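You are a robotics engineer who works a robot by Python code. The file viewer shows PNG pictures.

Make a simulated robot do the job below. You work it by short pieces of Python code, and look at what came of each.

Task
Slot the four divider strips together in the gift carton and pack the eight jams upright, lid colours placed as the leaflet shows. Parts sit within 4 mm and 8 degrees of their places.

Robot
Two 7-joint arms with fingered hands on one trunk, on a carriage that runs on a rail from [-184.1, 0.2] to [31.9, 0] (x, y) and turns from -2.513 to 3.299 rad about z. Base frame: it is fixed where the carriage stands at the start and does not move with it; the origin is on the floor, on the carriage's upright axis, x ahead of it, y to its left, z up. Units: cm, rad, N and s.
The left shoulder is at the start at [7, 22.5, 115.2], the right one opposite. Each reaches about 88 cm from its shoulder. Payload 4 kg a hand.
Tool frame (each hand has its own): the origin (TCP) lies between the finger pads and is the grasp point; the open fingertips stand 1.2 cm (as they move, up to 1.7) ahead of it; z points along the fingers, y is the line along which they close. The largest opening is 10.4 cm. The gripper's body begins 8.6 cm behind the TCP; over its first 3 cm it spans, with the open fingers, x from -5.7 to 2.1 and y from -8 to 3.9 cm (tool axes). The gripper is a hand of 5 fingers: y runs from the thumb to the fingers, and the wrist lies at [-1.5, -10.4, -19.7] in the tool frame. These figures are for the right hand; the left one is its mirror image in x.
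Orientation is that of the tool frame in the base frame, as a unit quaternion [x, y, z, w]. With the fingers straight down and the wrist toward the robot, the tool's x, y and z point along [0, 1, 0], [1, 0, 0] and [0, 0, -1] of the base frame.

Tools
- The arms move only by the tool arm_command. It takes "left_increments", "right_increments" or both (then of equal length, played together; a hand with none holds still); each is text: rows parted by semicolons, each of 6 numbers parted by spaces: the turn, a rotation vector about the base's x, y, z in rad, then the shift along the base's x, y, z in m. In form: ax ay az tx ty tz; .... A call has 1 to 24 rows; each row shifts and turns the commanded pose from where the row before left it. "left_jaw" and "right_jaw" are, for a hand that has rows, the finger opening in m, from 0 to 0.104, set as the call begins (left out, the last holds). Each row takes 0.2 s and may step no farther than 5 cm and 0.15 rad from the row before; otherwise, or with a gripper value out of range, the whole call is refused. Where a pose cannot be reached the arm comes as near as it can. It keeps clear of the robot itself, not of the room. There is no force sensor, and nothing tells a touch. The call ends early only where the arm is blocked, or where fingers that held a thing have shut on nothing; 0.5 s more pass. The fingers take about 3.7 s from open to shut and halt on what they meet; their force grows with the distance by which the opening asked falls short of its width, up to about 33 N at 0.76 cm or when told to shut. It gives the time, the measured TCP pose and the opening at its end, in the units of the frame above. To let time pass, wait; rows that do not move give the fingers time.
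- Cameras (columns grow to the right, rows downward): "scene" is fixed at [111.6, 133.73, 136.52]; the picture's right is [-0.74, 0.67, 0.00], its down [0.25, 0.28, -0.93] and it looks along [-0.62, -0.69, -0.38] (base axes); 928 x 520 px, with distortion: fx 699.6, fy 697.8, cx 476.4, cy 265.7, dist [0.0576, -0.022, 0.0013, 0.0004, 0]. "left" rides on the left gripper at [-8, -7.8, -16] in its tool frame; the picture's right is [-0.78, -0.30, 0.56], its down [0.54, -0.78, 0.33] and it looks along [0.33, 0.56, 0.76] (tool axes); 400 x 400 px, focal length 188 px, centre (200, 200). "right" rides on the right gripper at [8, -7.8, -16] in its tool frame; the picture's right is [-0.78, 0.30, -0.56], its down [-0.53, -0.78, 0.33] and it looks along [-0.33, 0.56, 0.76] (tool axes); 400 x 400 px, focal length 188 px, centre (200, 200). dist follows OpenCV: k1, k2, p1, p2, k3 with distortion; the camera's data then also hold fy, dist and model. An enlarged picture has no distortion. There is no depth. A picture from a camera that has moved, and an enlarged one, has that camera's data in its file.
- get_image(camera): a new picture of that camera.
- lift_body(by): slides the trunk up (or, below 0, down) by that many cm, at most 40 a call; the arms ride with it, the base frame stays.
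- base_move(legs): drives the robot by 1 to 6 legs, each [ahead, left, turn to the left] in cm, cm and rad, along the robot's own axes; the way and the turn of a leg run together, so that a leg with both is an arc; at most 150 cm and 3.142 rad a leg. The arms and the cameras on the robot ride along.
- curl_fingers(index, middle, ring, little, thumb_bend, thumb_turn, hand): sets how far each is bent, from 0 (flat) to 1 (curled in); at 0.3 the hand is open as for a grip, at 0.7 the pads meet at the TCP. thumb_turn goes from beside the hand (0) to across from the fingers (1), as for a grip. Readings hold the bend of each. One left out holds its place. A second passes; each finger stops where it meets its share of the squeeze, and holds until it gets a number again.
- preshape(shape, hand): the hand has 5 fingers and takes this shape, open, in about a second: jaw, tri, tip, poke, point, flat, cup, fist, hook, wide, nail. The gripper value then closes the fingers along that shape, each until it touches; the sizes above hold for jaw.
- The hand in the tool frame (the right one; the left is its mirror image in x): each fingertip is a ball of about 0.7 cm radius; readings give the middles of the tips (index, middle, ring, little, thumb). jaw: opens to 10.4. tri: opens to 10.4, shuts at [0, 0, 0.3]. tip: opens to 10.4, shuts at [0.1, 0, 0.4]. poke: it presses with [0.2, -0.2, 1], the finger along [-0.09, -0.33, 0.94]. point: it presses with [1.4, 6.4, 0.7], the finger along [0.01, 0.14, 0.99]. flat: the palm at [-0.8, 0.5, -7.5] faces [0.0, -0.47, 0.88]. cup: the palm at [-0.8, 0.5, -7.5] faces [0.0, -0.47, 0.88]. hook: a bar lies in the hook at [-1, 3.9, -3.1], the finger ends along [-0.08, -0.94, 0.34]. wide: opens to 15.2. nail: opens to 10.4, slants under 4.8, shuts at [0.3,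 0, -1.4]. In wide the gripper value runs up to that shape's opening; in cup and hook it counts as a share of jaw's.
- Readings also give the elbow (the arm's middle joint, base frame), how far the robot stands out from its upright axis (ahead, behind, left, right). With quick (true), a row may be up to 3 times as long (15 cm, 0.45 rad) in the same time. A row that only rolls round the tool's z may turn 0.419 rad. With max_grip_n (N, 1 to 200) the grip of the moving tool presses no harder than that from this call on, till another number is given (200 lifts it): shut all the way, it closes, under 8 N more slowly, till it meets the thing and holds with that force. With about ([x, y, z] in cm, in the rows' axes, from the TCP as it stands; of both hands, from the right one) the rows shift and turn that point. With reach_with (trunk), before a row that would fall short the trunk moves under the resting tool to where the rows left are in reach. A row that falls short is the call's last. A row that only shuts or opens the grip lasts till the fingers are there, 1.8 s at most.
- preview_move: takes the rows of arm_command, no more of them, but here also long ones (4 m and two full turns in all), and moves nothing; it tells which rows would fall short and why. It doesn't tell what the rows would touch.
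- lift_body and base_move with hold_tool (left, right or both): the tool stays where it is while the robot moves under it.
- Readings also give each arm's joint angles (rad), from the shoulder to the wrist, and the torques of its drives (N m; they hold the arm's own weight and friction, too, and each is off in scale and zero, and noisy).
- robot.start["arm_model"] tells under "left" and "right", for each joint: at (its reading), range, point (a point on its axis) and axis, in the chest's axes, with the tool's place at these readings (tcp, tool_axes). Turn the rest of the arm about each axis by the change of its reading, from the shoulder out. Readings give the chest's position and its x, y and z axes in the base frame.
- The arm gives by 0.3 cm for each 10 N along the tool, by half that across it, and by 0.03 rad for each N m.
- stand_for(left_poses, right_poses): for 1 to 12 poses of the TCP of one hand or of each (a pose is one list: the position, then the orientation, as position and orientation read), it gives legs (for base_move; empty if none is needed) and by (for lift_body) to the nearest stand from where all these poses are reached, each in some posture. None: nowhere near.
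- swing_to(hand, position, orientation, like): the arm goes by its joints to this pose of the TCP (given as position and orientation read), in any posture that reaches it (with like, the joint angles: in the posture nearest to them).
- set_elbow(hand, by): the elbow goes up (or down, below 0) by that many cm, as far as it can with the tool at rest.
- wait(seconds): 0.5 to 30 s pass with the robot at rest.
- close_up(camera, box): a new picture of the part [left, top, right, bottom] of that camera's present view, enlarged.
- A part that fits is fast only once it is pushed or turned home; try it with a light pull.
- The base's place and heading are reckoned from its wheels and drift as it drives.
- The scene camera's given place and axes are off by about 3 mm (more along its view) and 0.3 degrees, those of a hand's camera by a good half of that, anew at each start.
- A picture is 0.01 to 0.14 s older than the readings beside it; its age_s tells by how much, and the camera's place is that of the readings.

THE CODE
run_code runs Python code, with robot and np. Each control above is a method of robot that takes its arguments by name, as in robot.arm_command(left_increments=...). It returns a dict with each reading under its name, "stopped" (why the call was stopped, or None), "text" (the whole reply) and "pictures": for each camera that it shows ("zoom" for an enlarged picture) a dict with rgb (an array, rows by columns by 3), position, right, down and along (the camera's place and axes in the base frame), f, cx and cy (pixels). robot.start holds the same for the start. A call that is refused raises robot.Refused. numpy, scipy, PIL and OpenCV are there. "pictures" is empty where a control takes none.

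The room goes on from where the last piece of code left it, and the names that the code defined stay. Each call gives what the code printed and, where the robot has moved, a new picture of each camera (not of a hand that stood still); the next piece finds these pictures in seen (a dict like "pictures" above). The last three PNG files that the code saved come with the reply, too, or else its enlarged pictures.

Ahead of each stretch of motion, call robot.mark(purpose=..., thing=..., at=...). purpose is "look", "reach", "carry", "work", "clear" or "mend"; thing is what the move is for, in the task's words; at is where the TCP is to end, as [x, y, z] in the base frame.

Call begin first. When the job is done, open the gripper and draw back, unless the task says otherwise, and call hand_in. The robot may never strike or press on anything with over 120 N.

Request:
begin()

```text
The code runs in /workdir/runs/start0.
t: 0.0
left_position: [43.16, 45.1, 118.85]
left_orientation: [0.707, 0.707, 0.001, 0.001]
left_gripper_width: 10.36
left_shape: jaw
left_bend: [0.3, 0.3, 0.3, 0.3, 0.3, 0.97]
left_fingertips: [[-0.58, 5.83, 0.23], [1.09, 5.91, 0.35], [2.75, 5.97, -0.06], [4.34, 5.65, -1.89], [-0.02, -5.86, 0.18]]
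left_joint angles: [0.281, 1.733, 0.344, 1.874, 1.709, -1.501, 0.356]
left_joint torques: [8.56, 20.29, 6.86, -2.1, -0.54, 0.62, -0.09]
left_elbow: [7.18, 55.8, 121.79]
right_position: [55.02, 9.67, 119.76]
right_orientation: [0.708, 0.707, 0.0, 0.001]
right_gripper_width: 10.37
right_shape: jaw
right_bend: [0.3, 0.3, 0.3, 0.3, 0.3, 0.97]
right_fingertips: [[0.64, 5.8, 0.28], [-1.07, 5.9, 0.33], [-2.78, 5.87, 0.01], [-4.29, 5.72, -1.93], [0.01, -5.85, 0.23]]
right_joint angles: [1.998, 0.028, -1.368, 1.335, -1.829, 1.705, -1.874]
right_joint torques: [19.39, 1.15, 4.88, -3.68, -0.71, -0.09, -0.01]
right_elbow: [37.78, -21.39, 129.6]
trunk travel left (down, up): [-64.7, 29.3]
robot x, y, heading: [-0.29, -0.38, -0.002]
stands out: [62.6, 206.1, 62.7, 28.4]
chest position: [-0.06, -0.08, 115.18]
chest axes: [[1.0, 0.0, 0.0], [0.0, 1.0, 0.0], [0.0, 0.0, 1.0]]
at 0 s; pictures: scene, right, left
```

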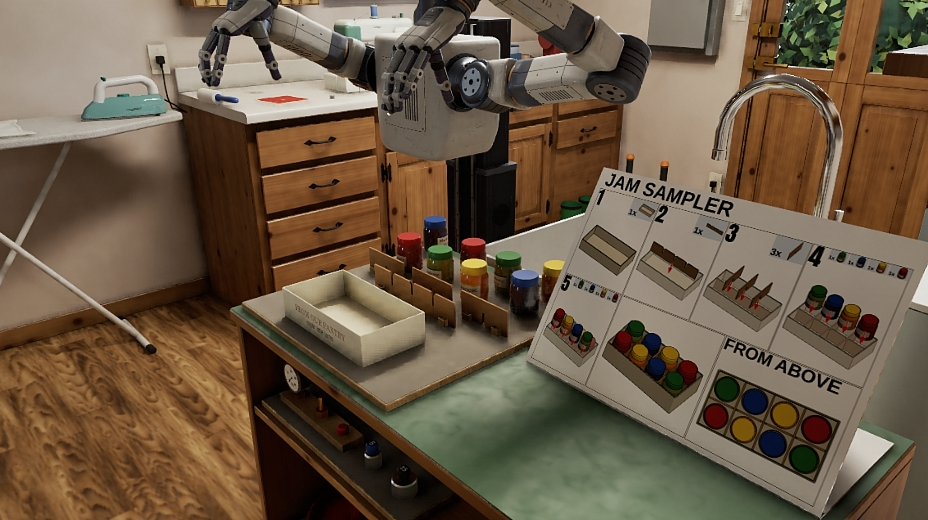

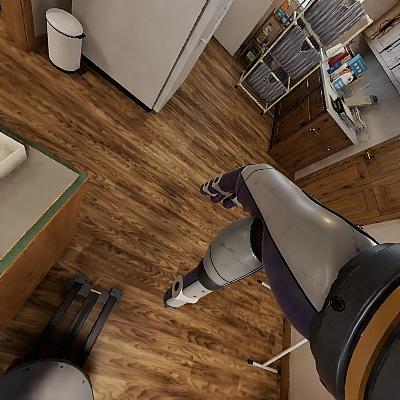

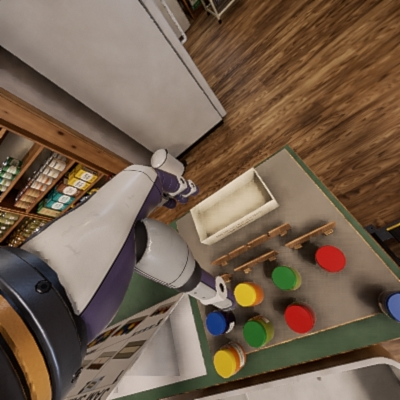

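```python
from PIL import Image
import json
print(robot.start.keys())
for k,v in robot.start['pictures'].items():
    print(k,{a:b for a,b in v.items() if a!='rgb'})
print(robot.start['arm_model'])
def cu(cam,box,name):
    r=robot.close_up(camera=cam,box=box)
    p=r['pictures']['zoom']
    Image.fromarray(p['rgb']).save(name)
    return p
z1=cu('scene',[520,160,928,520],'a.png')
z2=cu('scene',[270,200,570,400],'b.png')
print({a:b for a,b in z2.items() if a!='rgb'}, z2['rgb'].shape)
z3=cu('left',[170,150,400,390],'c.png')
```

```text
dict_keys(['stopped', 'text', 't', 'left_position', 'left_orientation', 'left_gripper_width', 'left_shape', 'left_bend', 'left_fingertips', 'left_joint angles', 'left_joint torques', 'left_elbow', 'right_position', 'right_orientation', 'right_gripper_width', 'right_shape', 'right_bend', 'right_fingertips', 'right_joint angles', 'right_joint torques', 'right_elbow', 'trunk travel left (down, up)', 'robot x, y, heading', 'stands out', 'chest position', 'chest axes', 'pictures', 'arm_model'])
scene {'position': array([111.6 , 133.73, 136.52]), 'right': array([-0.743 ,  0.6693,  0.    ]), 'down': array([ 0.2534,  0.2813, -0.9256]), 'along': array([-0.6195, -0.6877, -0.3786]), 'f': 699.6, 'cx': 476.4, 'cy': 265.7, 'fy': 697.8, 'dist': array([ 0.0576, -0.022 ,  0.0013,  0.0004,  0.    ]), 'model': 'radial', 'age_s': 0.039}
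right {'position': array([ 47.27,  17.7 , 135.8 ]), 'right': array([ 0.2967, -0.7762,  0.5563]), 'down': array([-0.7763, -0.5354, -0.3328]), 'along': array([ 0.5561, -0.3331, -0.7615]), 'f': 188.2, 'cx': 200.0, 'cy': 200.0, 'age_s': 0.044}
left {'position': array([ 35.38,  37.09, 134.8 ]), 'right': array([-0.2978, -0.7758, -0.5563]), 'down': array([-0.7755,  0.5365, -0.3329]), 'along': array([ 0.5567,  0.3323, -0.7614]), 'f': 188.2, 'cx': 200.0, 'cy': 200.0, 'age_s': 0.045}
{'left': {'at': [0.281, 1.73364, 0.344, 1.87466, 1.70868, -1.50133, 0.35552], 'range': [[-1.15192, 2.96706], [-0.40143, 2.56563], [-2.56563, 2.56563], [0.03491, 2.51327], [-2.86234, 2.86234], [-2.00713, 2.00713], [-3.00197, 3.00197]], 'point': [[7.0, 15.5, 0.0], [7.0, 22.5, 0.0], [6.54, 32.56, 1.59], [7.09, 55.94, 6.46], [15.57, 54.23, 12.3], [32.73, 46.68, 23.34], [36.04, 46.67, 18.95]], 'axis': [[0.0, -1.0, 0.0], [0.9608, 0.0, 0.2773], [0.045, -0.9868, -0.1558], [0.5816, 0.1526, -0.799], [-0.7885, 0.3474, -0.5075], [-0.2781, -0.9374, -0.2095], [-0.6019, 0.0001, 0.7985]], 'slides': [False, False, False, False, False, False, False], 'tcp': [43.17, 45.17, 3.62], 'tool_axes': [[0.0002, 1.0, 0.0], [1.0, -0.0002, 0.0002], [0.0002, 0.0, -1.0]]}, 'right': {'at': [1.9991, 0.02775, -1.36886, 1.33448, -1.82998, 1.70519, -1.87431], 'range': [[-1.15192, 2.96706], [-0.40143, 2.56563], [-2.56563, 2.56563], [0.03491, 2.51327], [-2.86234, 2.86234], [-2.00713, 2.00713], [-3.00197, 3.00197]], 'point': [[7.0, -15.5, 0.0], [7.0, -22.5, 0.0], [16.27, -22.78, 4.24], [37.8, -21.48, 14.5], [41.19, -12.31, 18.15], [44.58, 8.26, 24.36], [47.89, 8.27, 19.97]], 'axis': [[0.0, -1.0, 0.0], [0.4154, 0.0, -0.9096], [0.9093, -0.0277, 0.4152], [-0.412, -0.2005, 0.8889], [0.1559, 0.9456, 0.2856], [-0.7622, 0.2991, -0.5741], [0.6017, 0.0003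, -0.7987]], 'slides': [False, False, False, False, False, False, False], 'tcp': [55.02, 9.77, 4.63], 'tool_axes': [[0.0, 1.0, 0.0004], [1.0, 0.0, -0.0001], [-0.0001, 0.0004, -1.0]]}}
{'position': array([111.6 , 133.73, 136.52]), 'right': array([-0.743 ,  0.6693,  0.    ]), 'down': array([ 0.2534,  0.2813, -0.9256]), 'along': array([-0.6195, -0.6877, -0.3786]), 'f': 1812.6, 'cx': 608.9, 'cy': 170.6, 'age_s': 0.039} (518, 928, 3)
at 0 s; pictures: a.png, b.png, c.png
```

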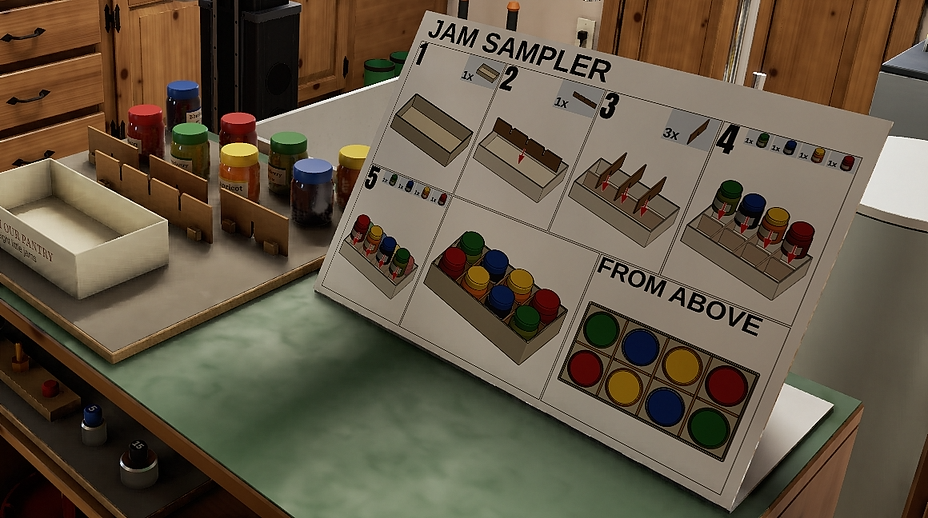

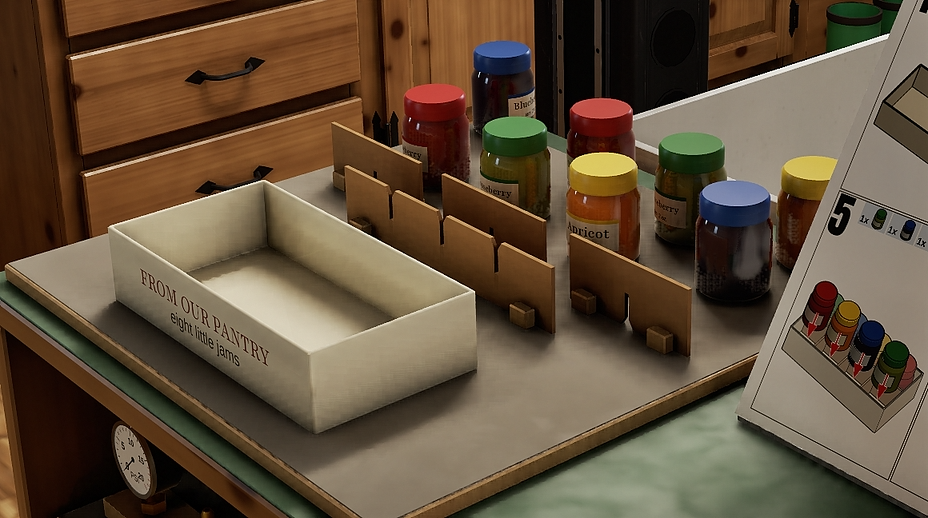

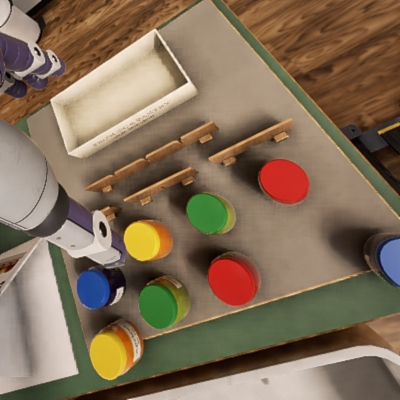

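```python
z4=cu('scene',[560,180,800,340],'a.png')
z5=cu('scene',[760,235,920,375],'b.png')
z6=cu('scene',[525,270,725,420],'c.png')
```

```text
at 0 s; pictures: a.png, b.png, c.png
```

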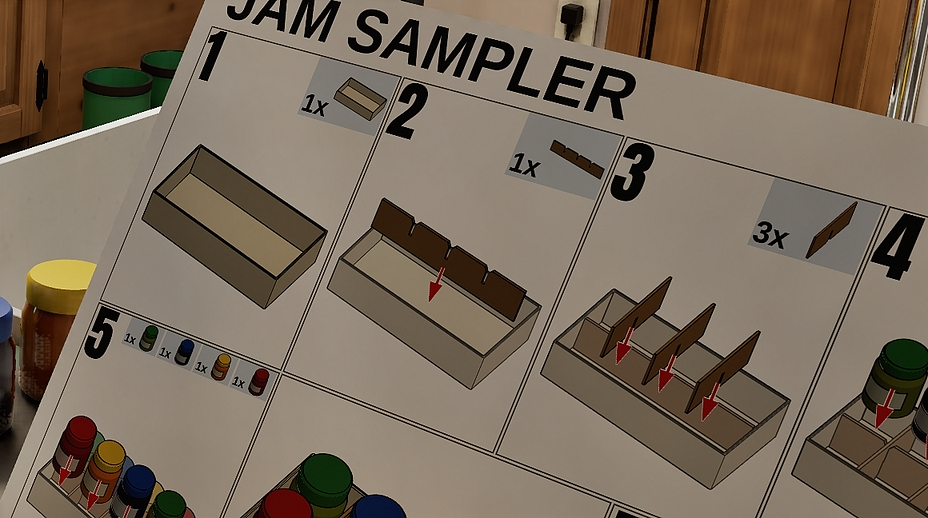

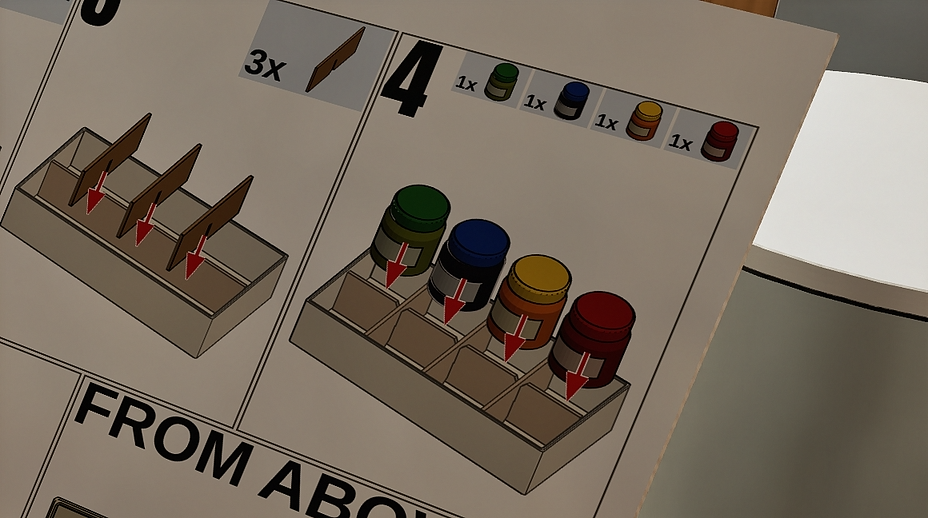

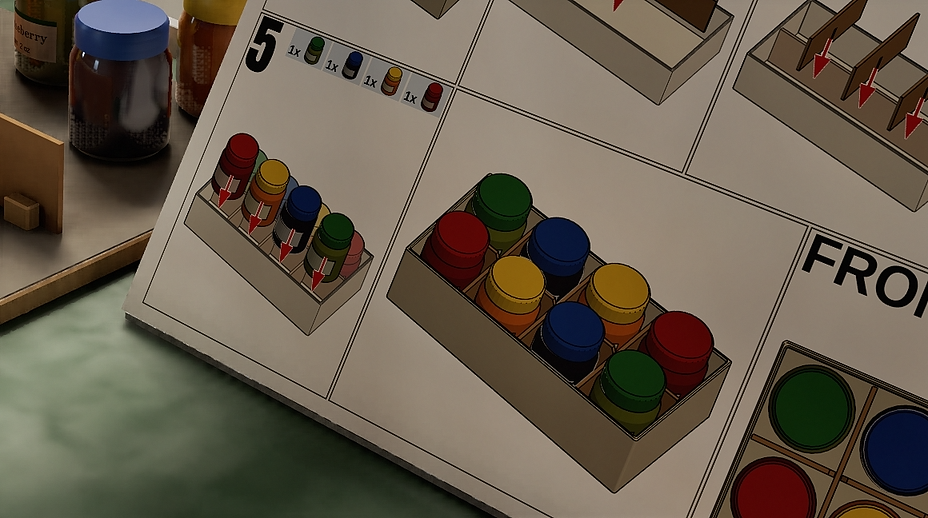

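```python
zA=cu('scene',[275,265,435,375],'a.png')
zB=cu('scene',[360,240,520,345],'b.png')
zC=cu('scene',[390,210,570,320],'c.png')
for z in (zA,zB,zC): print({a:b for a,b in z.items() if a!='rgb'}, z['rgb'].shape)
```

```text
{'position': array([111.6 , 133.73, 136.52]), 'right': array([-0.743 ,  0.6693,  0.    ]), 'down': array([ 0.2534,  0.2813, -0.9256]), 'along': array([-0.6195, -0.6877, -0.3786]), 'f': 3294.2, 'cx': 1033.5, 'cy': 3.3, 'age_s': 0.039} (518, 928, 3)
{'position': array([111.6 , 133.73, 136.52]), 'right': array([-0.743 ,  0.6693,  0.    ]), 'down': array([ 0.2534,  0.2813, -0.9256]), 'along': array([-0.6195, -0.6877, -0.3786]), 'f': 3450.4, 'cx': 643.1, 'cy': 126.9, 'age_s': 0.039} (518, 928, 3)
{'position': array([111.6 , 133.73, 136.52]), 'right': array([-0.743 ,  0.6693,  0.    ]), 'down': array([ 0.2534,  0.2813, -0.9256]), 'along': array([-0.6195, -0.6877, -0.3786]), 'f': 3289.3, 'cx': 447.0, 'cy': 262.4, 'age_s': 0.039} (518, 928, 3)
at 0 s; pictures: a.png, b.png, c.png
```

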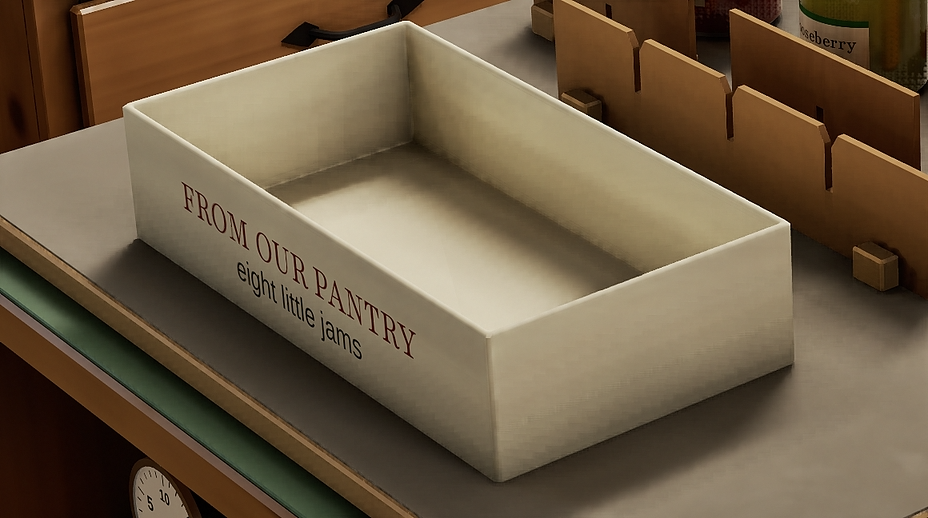

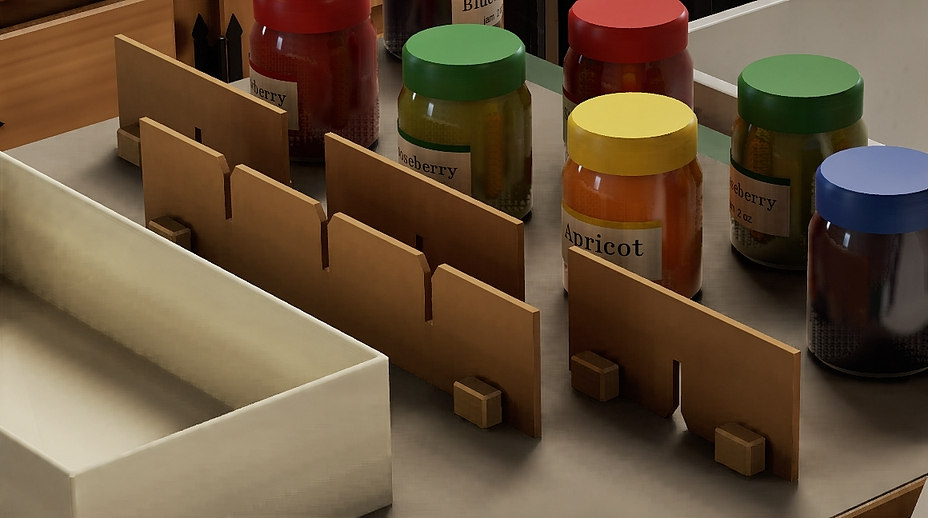

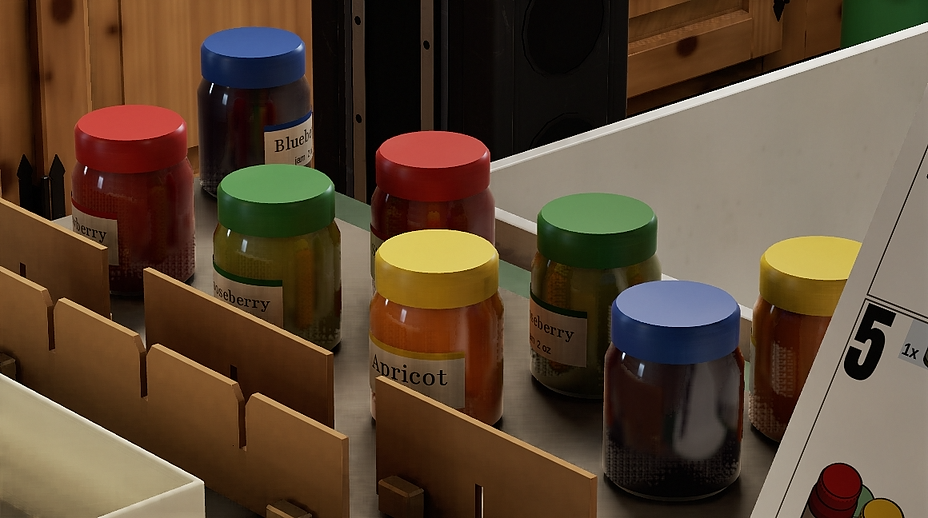

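```python
lA=cu('left',[185,160,285,260],'a.png')
lB=cu('left',[205,205,345,305],'b.png')
lC=cu('left',[195,235,355,395],'c.png')
for z in (lA,lB,lC): print({a:b for a,b in z.items() if a!='rgb'}, z['rgb'].shape)
```

```text
{'position': array([ 35.38,  37.09, 134.8 ]), 'right': array([-0.2978, -0.7758, -0.5563]), 'down': array([-0.7755,  0.5365, -0.3329]), 'along': array([ 0.5567,  0.3323, -0.7614]), 'f': 752.9, 'cx': 60.0, 'cy': 160.0, 'age_s': 0.045} (400, 400, 3)
{'position': array([ 35.38,  37.09, 134.8 ]), 'right': array([-0.2978, -0.7758, -0.5563]), 'down': array([-0.7755,  0.5365, -0.3329]), 'along': array([ 0.5567,  0.3323, -0.7614]), 'f': 537.8, 'cx': -14.3, 'cy': 42.9, 'age_s': 0.045} (400, 400, 3)
{'position': array([ 35.38,  37.09, 134.8 ]), 'right': array([-0.2978, -0.7758, -0.5563]), 'down': array([-0.7755,  0.5365, -0.3329]), 'along': array([ 0.5567,  0.3323, -0.7614]), 'f': 470.6, 'cx': 12.5, 'cy': -87.5, 'age_s': 0.045} (400, 400, 3)
at 0 s; pictures: a.png, b.png, c.png
```

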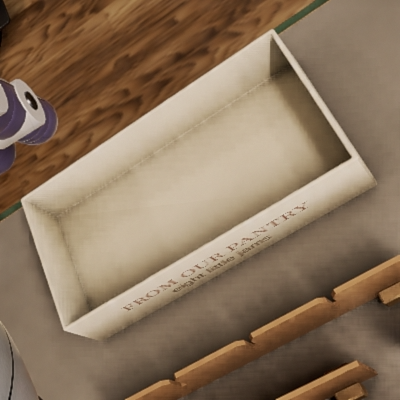

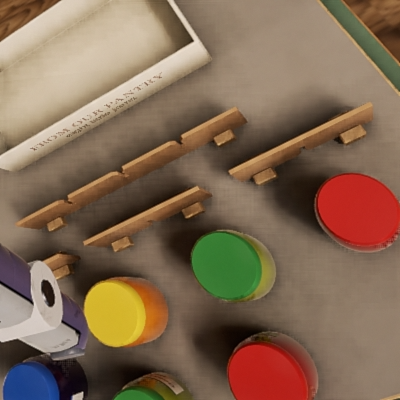

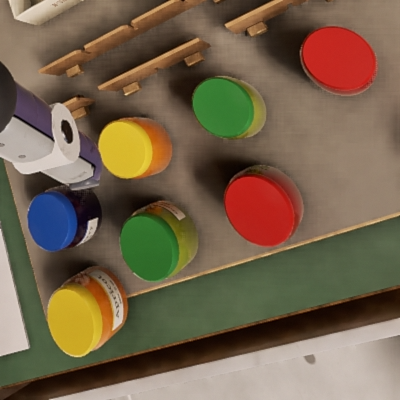

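```python
np.set_printoptions(precision=2,suppress=True,linewidth=150)
import cv2
def ray(p,u,v):
    if 'dist' in p:
        K=np.array([[p['f'],0,p['cx']],[0,p['fy'],p['cy']],[0,0,1]])
        x,y=cv2.undistortPoints(np.array([[[u,v]]],float),K,p['dist'])[0,0]
    else:
        x=(u-p['cx'])/p['f']; y=(v-p['cy'])/p['f']
    d=p['along']+x*p['right']+y*p['down']
    return np.array(p['position'],float),d/np.linalg.norm(d)
def tri(*obs):
    A=np.zeros((3,3));b=np.zeros(3);R=[]
    for p,u,v in obs:
        o,d=ray(p,u,v);M=np.eye(3)-np.outer(d,d);A+=M;b+=M@o;R.append((o,M))
    X=np.linalg.solve(A,b)
    return X,[round(float(np.linalg.norm(M@(X-o))),2) for o,M in R]
def onz(p,u,v,z):
    o,d=ray(p,u,v);return o+d*(z-o[2])/d[2]
def proj(p,X):
    X=np.atleast_2d(X)-p['position']
    z=X@p['along'];x=X@p['right']/z;y=X@p['down']/z
    if 'dist' in p:
        k1,k2,p1,p2,k3=p['dist'];r2=x*x+y*y;s=1+k1*r2+k2*r2*r2
        x,y=x*s+2*p1*x*y+p2*(r2+2*x*x),y*s+p1*(r2+2*y*y)+2*p2*x*y
        return np.c_[p['cx']+p['f']*x,p['cy']+p['fy']*y]
    return np.c_[p['cx']+p['f']*x,p['cy']+p['f']*y]
print('carton top')
for a,b in [((123,107),(274,29)),((407,20),(361,159)),((790,222),(63,329)),((490,337),(21,200))]:
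    print(tri((zA,*a),(lA,*b)))
print('bottom',tri((zA,794,364),(lA,103,340)))
print('long',tri((zB,143,118),(lB,236,107)),tri((zB,537,311),(lB,16,224)))
print('s1',tri((zB,118,35),(lB,372,103)),tri((zB,285,110),(lB,229,171)))
print('s2',tri((zB,328,133),(lB,197,186)),tri((zB,520,221),(lB,83,243)))
for n,a,b in [('R1',(130,123),(338,58)),('G1',(276,184),(222,107)),('R2',(433,150),(259,210)),('Y1',(437,251),(125,149)),('G2',(597,214),(149,247)),('B2',(676,303),(52,221))]:
    print(n,tri((zC,*a),(lC,*b)))
```

```text
carton top
(array([66.35, 37.91, 91.14]), [0.21, 0.21])
(array([55.09, 37.87, 91.19]), [0.29, 0.29])
(array([55.29, 60.23, 91.42]), [0.22, 0.22])
(array([66.36, 60.24, 91.29]), [0.21, 0.21])
bottom (array([55.22, 60.08, 86.33]), [0.2, 0.2])
long (array([49.12, 38.41, 90.74]), [0.24, 0.24]) (array([49.1 , 59.77, 90.79]), [0.22, 0.22])
s1 (array([45.04, 30.84, 90.69]), [0.28, 0.28]) (array([45.11, 41.34, 90.87]), [0.23, 0.23])
s2 (array([45.18, 43.95, 90.81]), [0.24, 0.24]) (array([45.14, 54.35, 90.9 ]), [0.28, 0.28])
R1 (array([39.4 , 35.58, 92.8 ]), [0.36, 0.36])
G1 (array([39.41, 44.54, 92.83]), [0.31, 0.31])
R2 (array([32.64, 45.7 , 92.86]), [0.29, 0.29])
Y1 (array([39.36, 53.39, 92.81]), [0.26, 0.26])
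G2 (array([32.64, 54.6 , 92.84]), [0.25, 0.25])
B2 (array([36.47, 62.27, 92.8 ]), [0.19, 0.19])
at 0 s; pictures: none, as the robot has not moved
```

```python
zD=cu('scene',[385,262,463,306],'a.png')
zE=cu('scene',[435,285,523,340],'b.png')
zF=cu('scene',[360,240,438,290],'c.png')
for z in (zD,zE,zF): print(z['f'],z['cx'],z['cy'])
S0=robot.start['pictures']['scene'];L0=robot.start['pictures']['left']
print('B1',onz(zC,253,42,92.8+0.3),'Y2',onz(zC,820,258,92.8+0.3))
for n,a in [('R1',(130,123)),('G1',(276,184)),('R2',(433,150)),('Y1',(437,251)),('G2',(597,214)),('B2',(676,303)),('B1',(253,42)),('Y2',(820,258))]:
    print(n,onz(zC,*a,92.8))
print('leaflet',onz(S0,528,362,85.3),onz(S0,827,519,85.3))
print('table',onz(S0,231,309,85.3),onz(S0,914,443,85.3))
```

```text
8217.0 1078.8 44.1
6593.2 439.3 -182.7
7238.6 1263.9 266.3
B1 [30.32 31.41 93.1 ] Y2 [30.59 63.29 93.1 ]
R1 [39.63 35.29 92.8 ]
G1 [39.63 44.31 92.8 ]
R2 [32.85 45.51 92.8 ]
Y1 [39.61 53.29 92.8 ]
G2 [32.89 54.51 92.8 ]
B2 [36.71 62.25 92.8 ]
B1 [29.75 30.7  92.8 ]
Y2 [30.03 62.8  92.8 ]
leaflet [46.9  73.04 85.3 ] [ 46.86 115.    85.3 ]
table [71.02 27.45 85.3 ] [ 26.44 116.18  85.3 ]
at 0 s; pictures: a.png, b.png, c.png
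```

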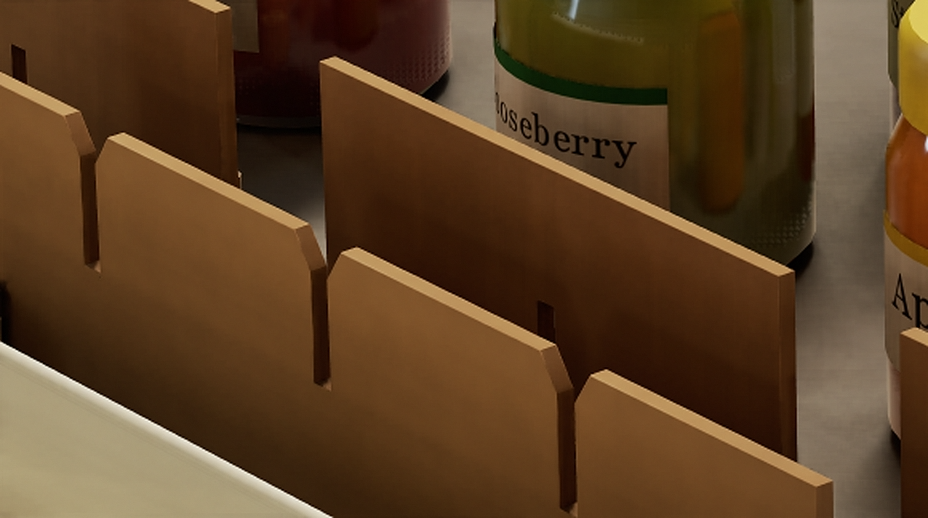

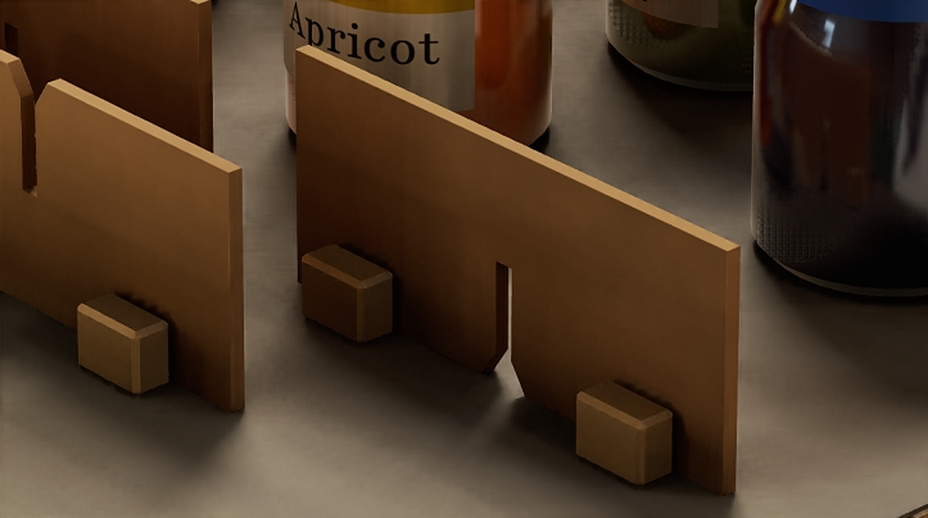

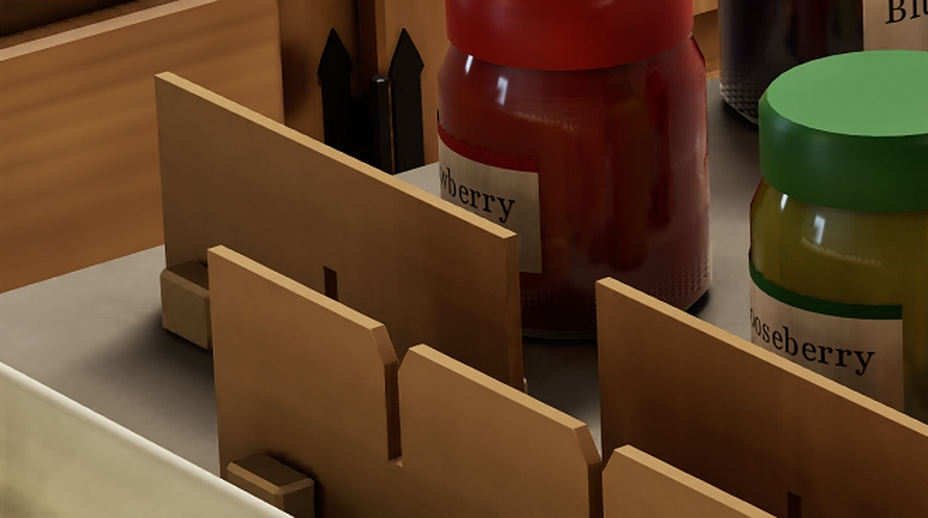

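```python
from scipy.spatial.transform import Rotation as Rot
from PIL import ImageDraw
def tips(r,h='left'):
    R=Rot.from_quat(r[h+'_orientation']);return R.apply(np.array(r[h+'_fingertips']))+np.array(r[h+'_position'])
def draw(p,name,pts=None,rad=0.7,lines=None,col=(0,255,255),scale=1):
    im=Image.fromarray(p['rgb'])
    if scale!=1: im=im.resize((im.width*scale,im.height*scale),Image.BICUBIC)
    d=ImageDraw.Draw(im)
    if pts is not None:
        for X in pts:
            u,v=proj(p,X)[0]*scale;rr=rad*p['f']*scale/((X-p['position'])@p['along'])
            d.ellipse([u-rr,v-rr,u+rr,v+rr],outline=col)
    if lines is not None:
        for L in lines:
            q=proj(p,np.array(L))*scale;d.line([tuple(x) for x in q],fill=col)
    im.save(name)
st=robot.start
hL=cu('scene',[350,0,510,125],'a.png');draw(hL,'a.png',tips(st))
hR=cu('scene',[170,0,330,100],'b.png');draw(hR,'b.png',tips(st,'right'))
hl=cu('left',[90,130,290,330],'c.png');draw(hl,'c.png',tips(st),scale=2)
```

```text
at 0 s; pictures: a.png, b.png, c.png
```

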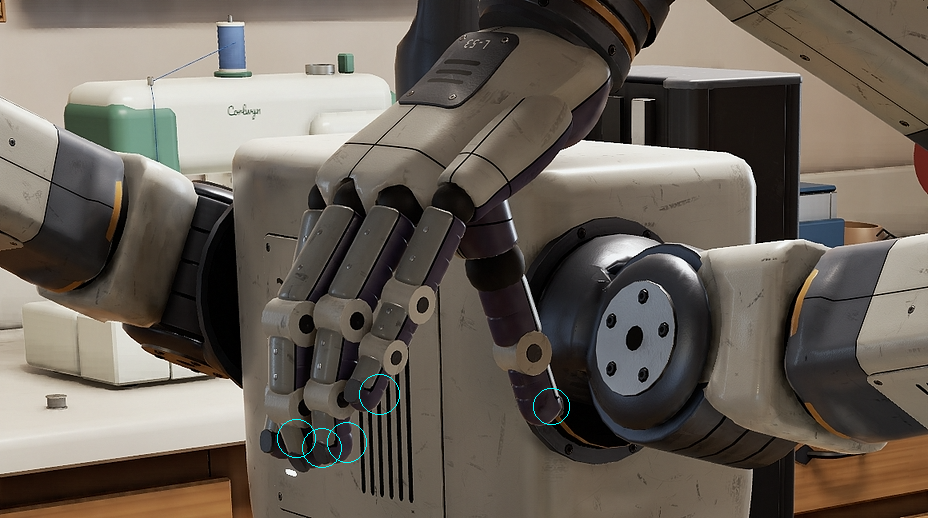

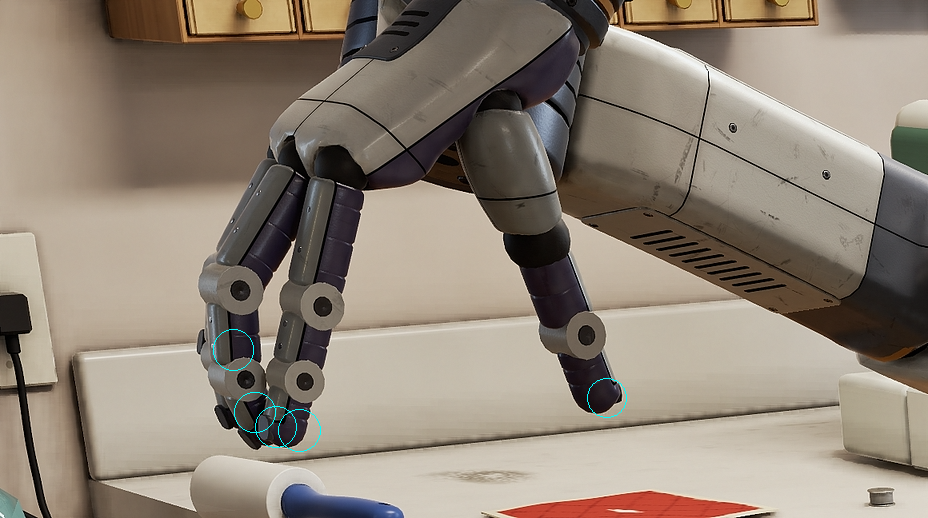

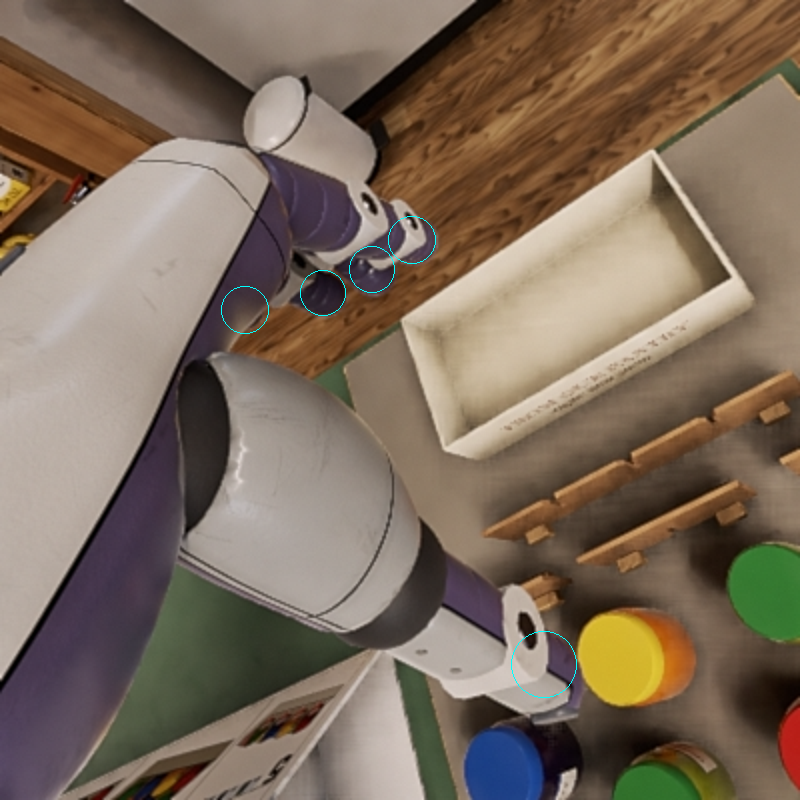

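```python
R0=Rot.from_matrix(np.array([[0,1,0],[1,0,0],[0,0,-1]],float).T)
def RZ(deg): return Rot.from_euler('z',deg,degrees=True)*R0
cmd={'p':np.array([43.17,45.17,118.82]),'R':R0}
last=robot.start
def rows_for(wps,n=None,v=16.,w=0.55,p0=None,Rs=None):
    """smooth path through waypoints (pos,Rot), eased in and out"""
    P=[cmd['p'] if p0 is None else p0]+[np.array(a,float) for a,_ in wps]
    Q=[cmd['R'] if Rs is None else Rs]
    for _,b in wps: Q.append(Q[-1] if b is None else b)
    T=[max(np.linalg.norm(P[i+1]-P[i])/v,(Q[i+1]*Q[i].inv()).magnitude()/w,1e-3) for i in range(len(wps))]
    C=np.r_[0,np.cumsum(T)]
    if n is None: n=int(min(24,max(2,np.ceil(C[-1]/0.2)+2)))
    k=max(1,min(3,n//2)); sp=np.minimum(np.minimum(np.arange(1,n+1),np.arange(n,0,-1)),k).astype(float)
    ss=np.cumsum(sp)/sp.sum()*C[-1]
    out=[];pp,qq=P[0],Q[0]
    for s in ss:
        i=min(max(np.searchsorted(C,s)-1,0),len(T)-1);a=min(1,(s-C[i])/T[i])
        p=P[i]+a*(P[i+1]-P[i]);q=Rot.from_rotvec(a*(Q[i+1]*Q[i].inv()).as_rotvec())*Q[i]
        out.append(np.r_[(q*qq.inv()).as_rotvec(),(p-pp)/100]);pp,qq=p,q
    return np.array(out),P[-1],Q[-1]
def txt(rows): return '; '.join(' '.join('%.6f'%x for x in r) for r in rows)
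def rep(r):
    Rm=Rot.from_quat(r['left_orientation'])
    print('t',r['t'],'stopped',r['stopped'],'pos',r['left_position'],'err',np.array(r['left_position'])-cmd['p'],'roterr deg',np.degrees((Rm*cmd['R'].inv()).as_rotvec()),'w',r['left_gripper_width'])
    print('  tips',r['left_fingertips'],'q',r['left_joint angles'],'elbow',r['left_elbow'],'chest z',r['chest position'][2],'tau',r['left_joint torques'])
def go(wps,jaw=None,n=None,v=16.,w=0.55,**kw):
    global last
    rows,p,q=rows_for(wps,n,v,w)
    if jaw is not None: kw['left_jaw']=jaw/100
    r=robot.arm_command(left_increments=txt(rows),**kw)
    cmd['p'],cmd['R']=p,q;last=r;rep(r)
    if r['stopped']: print(r['text'])
    return r
def grip(jaw,n=1,**kw):
    global last
    r=robot.arm_command(left_increments=txt(np.zeros((n,6))),left_jaw=jaw/100,**kw);last=r;rep(r);return r
def pv(wps):
    P=[cmd['p']]+[np.array(a,float) for a,_ in wps];Q=[cmd['R']]
    for _,b in wps: Q.append(Q[-1] if b is None else b)
    rows=[np.r_[(Q[i+1]*Q[i].inv()).as_rotvec(),(P[i+1]-P[i])/100] for i in range(len(wps))]
    print(robot.preview_move(left_increments=txt(rows))['text'])
pv([((49.1,46.3,98),R0),((49.1,46.3,90),R0),((49.1,46.3,97),R0),((60.8,46.3,97),R0),((60.8,46.3,90.3),R0),((60.8,46.3,97),R0),
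    ((45.1,49.1,97),R0),((45.1,49.1,90),R0),((45.1,49.1,98),R0),((60.8,49.1,97),RZ(90)),((60.8,49.1,90.3),None),((60.8,54.5,90.3),None),((60.8,43.7,90.3),None),((45.1,36,97),R0),((45.1,36,90),R0),((45.1,62.3,90),R0),((30,63,92.5),R0),((30,31,92.5),R0)])
```

```text
left hand would fall short: row 18 (row 18: joint 2, 4 at its end (1 is at the shoulder); short by 10.5 cm and 0.0 rad; the last pose is in reach with the trunk moved by 20.0 cm; with reach_with the robot looks for a place from which the rows are in reach)
left fingertips at the last pose, as now bent (base frame): [[35.8, 30.4, 92.2], [35.9, 32.1, 92.1], [36.0, 33.8, 92.5], [35.7, 35.3, 94.4], [24.1, 31.0, 92.3]]
at 0 s; pictures: scene
```

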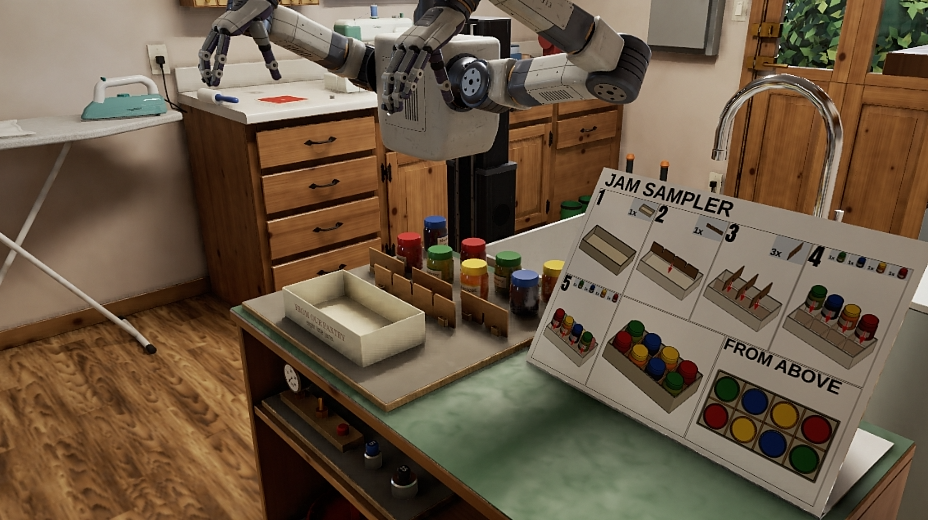

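```python
robot.mark(purpose='reach',thing='long divider strip',at=[49.1,46.3,90.2])
r=robot.preshape(shape='tri',hand='left');rep(r);print(r['left_bend'])
r=go([((49.1,46.3,97.5),R0)],jaw=2.6,n=14)
print(r['pictures'].keys())
```

```text
t 0.9 stopped None pos [43.15, 45.1, 118.86] err [-0.02 -0.07  0.04] roterr deg [ 0.   -0.16  0.  ] w 10.19
  tips [[-0.88, 5.77, 0.32], [0.83, 5.9, 0.46], [2.44, -0.7, -5.16], [3.69, -0.89, -5.62], [-0.02, -5.86, 0.18]] q [0.281, 1.733, 0.344, 1.874, 1.709, -1.501, 0.356] elbow [7.18, 55.8, 121.79] chest z 115.18 tau [8.66, 20.49, 6.79, -2.18, -0.53, 0.62, -0.12]
[0.31, 0.3, 0.93, 0.92, 0.3, 0.97]
t 4.2 stopped None pos [49.02, 46.22, 97.47] err [-0.08 -0.08 -0.03] roterr deg [0. 0. 0.] w 2.51
  tips [[-0.82, 2.03, 0.35], [0.83, 1.99, 0.3], [2.53, -0.74, -5.46], [3.56, -0.77, -6.19], [0.01, -2.15, 0.3]] q [0.101, 1.222, 0.232, 1.944, 1.164, -1.379, 0.278] elbow [10.2, 54.6, 104.07] chest z 115.18 tau [11.88, 20.55, 7.17, 2.86, -0.58, 0.68, -0.08]
dict_keys([])
at 4 s; pictures: scene, left
```

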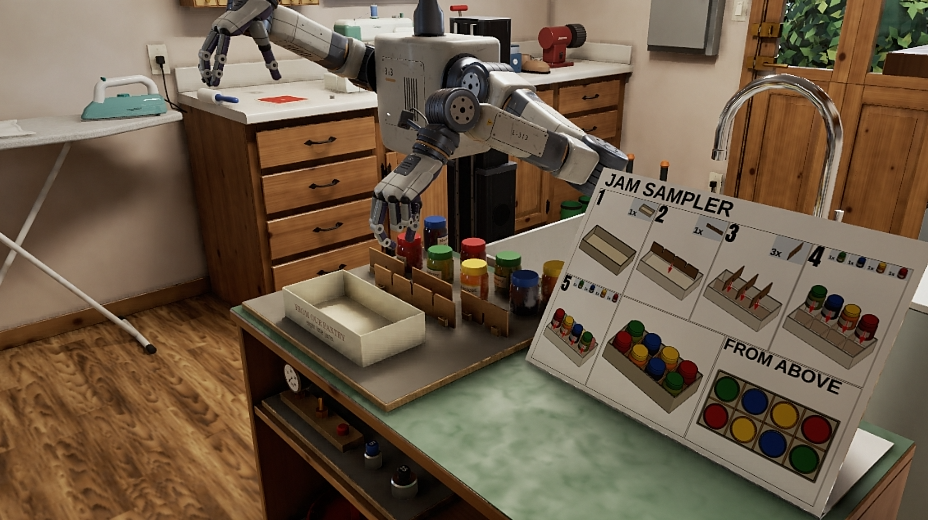

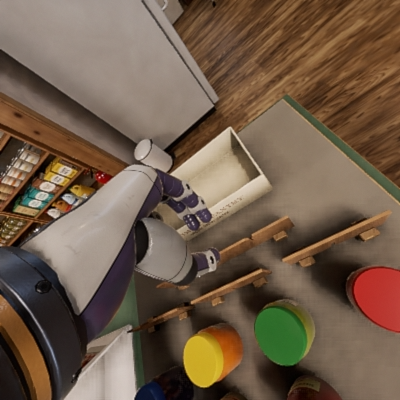

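```python
H1=last;L1=seen['left']
m1=cu('left',[225,195,325,295],'a.png');draw(m1,'a.png',scale=2)
m2=cu('left',[125,240,225,340],'b.png');draw(m2,'b.png',tips(last),scale=2)
m3=cu('left',[170,120,285,235],'c.png');draw(m3,'c.png',tips(last),scale=2)
m4=robot.close_up(camera='left',box=[330,190,400,260])['pictures']['zoom']
for z in (80,85,88,90,92): print(z,onz(L0,385,358,z),onz(L0,250,390,z),onz(S0,490,242,z),onz(S0,585,213,z))
```

```text
80 [22.02 37.78 80.  ] [21.94 66.48 80.  ] [ 6.99 22.33 80.  ] [-26.37  22.95  80.  ]
85 [23.24 37.72 85.  ] [23.17 63.8  85.  ] [16.24 32.19 85.  ] [-14.17  32.75  85.  ]
88 [23.97 37.68 88.  ] [23.9  62.19 88.  ] [21.8 38.1 88. ] [-6.84 38.63 88.  ]
90 [24.46 37.66 90.  ] [24.4  61.12 90.  ] [25.5  42.04 90.  ] [-1.96 42.55 90.  ]
92 [24.95 37.63 92.  ] [24.89 60.04 92.  ] [29.2  45.98 92.  ] [ 2.92 46.47 92.  ]
at 4 s; pictures: a.png, b.png, c.png
```

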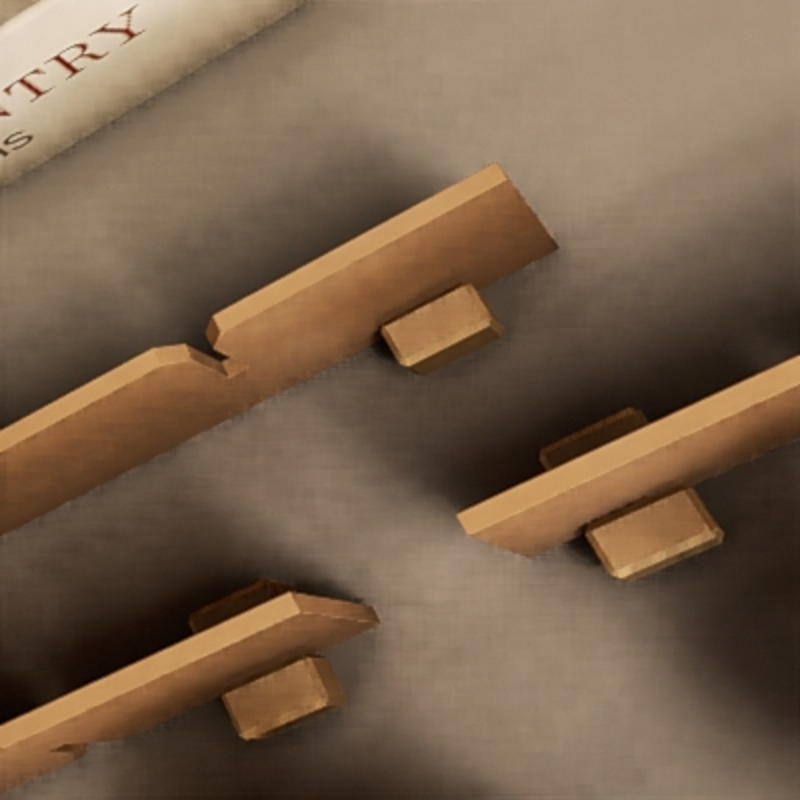

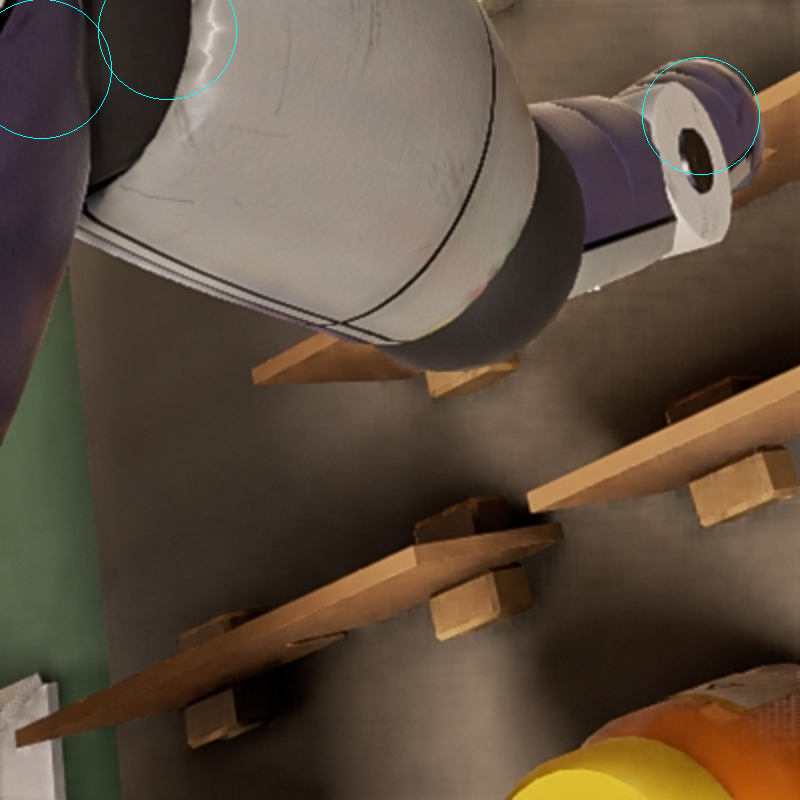

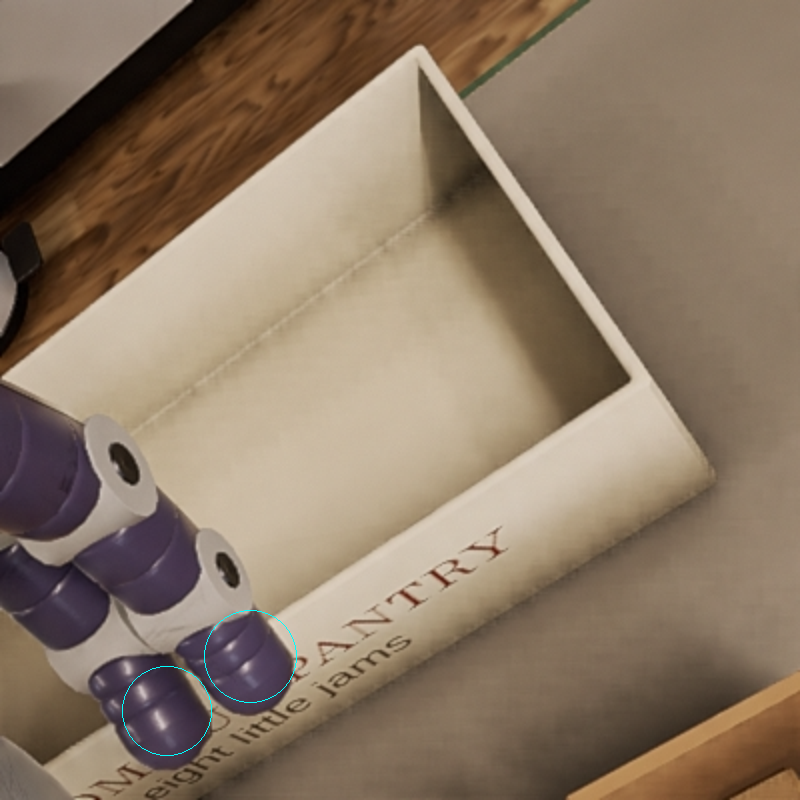

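```python
h1=cu('scene',[340,175,470,260],'a.png');draw(h1,'b.png',tips(last));draw(m4,'c.png',scale=2)
```

```text
at 4 s; pictures: a.png, b.png, c.png
```

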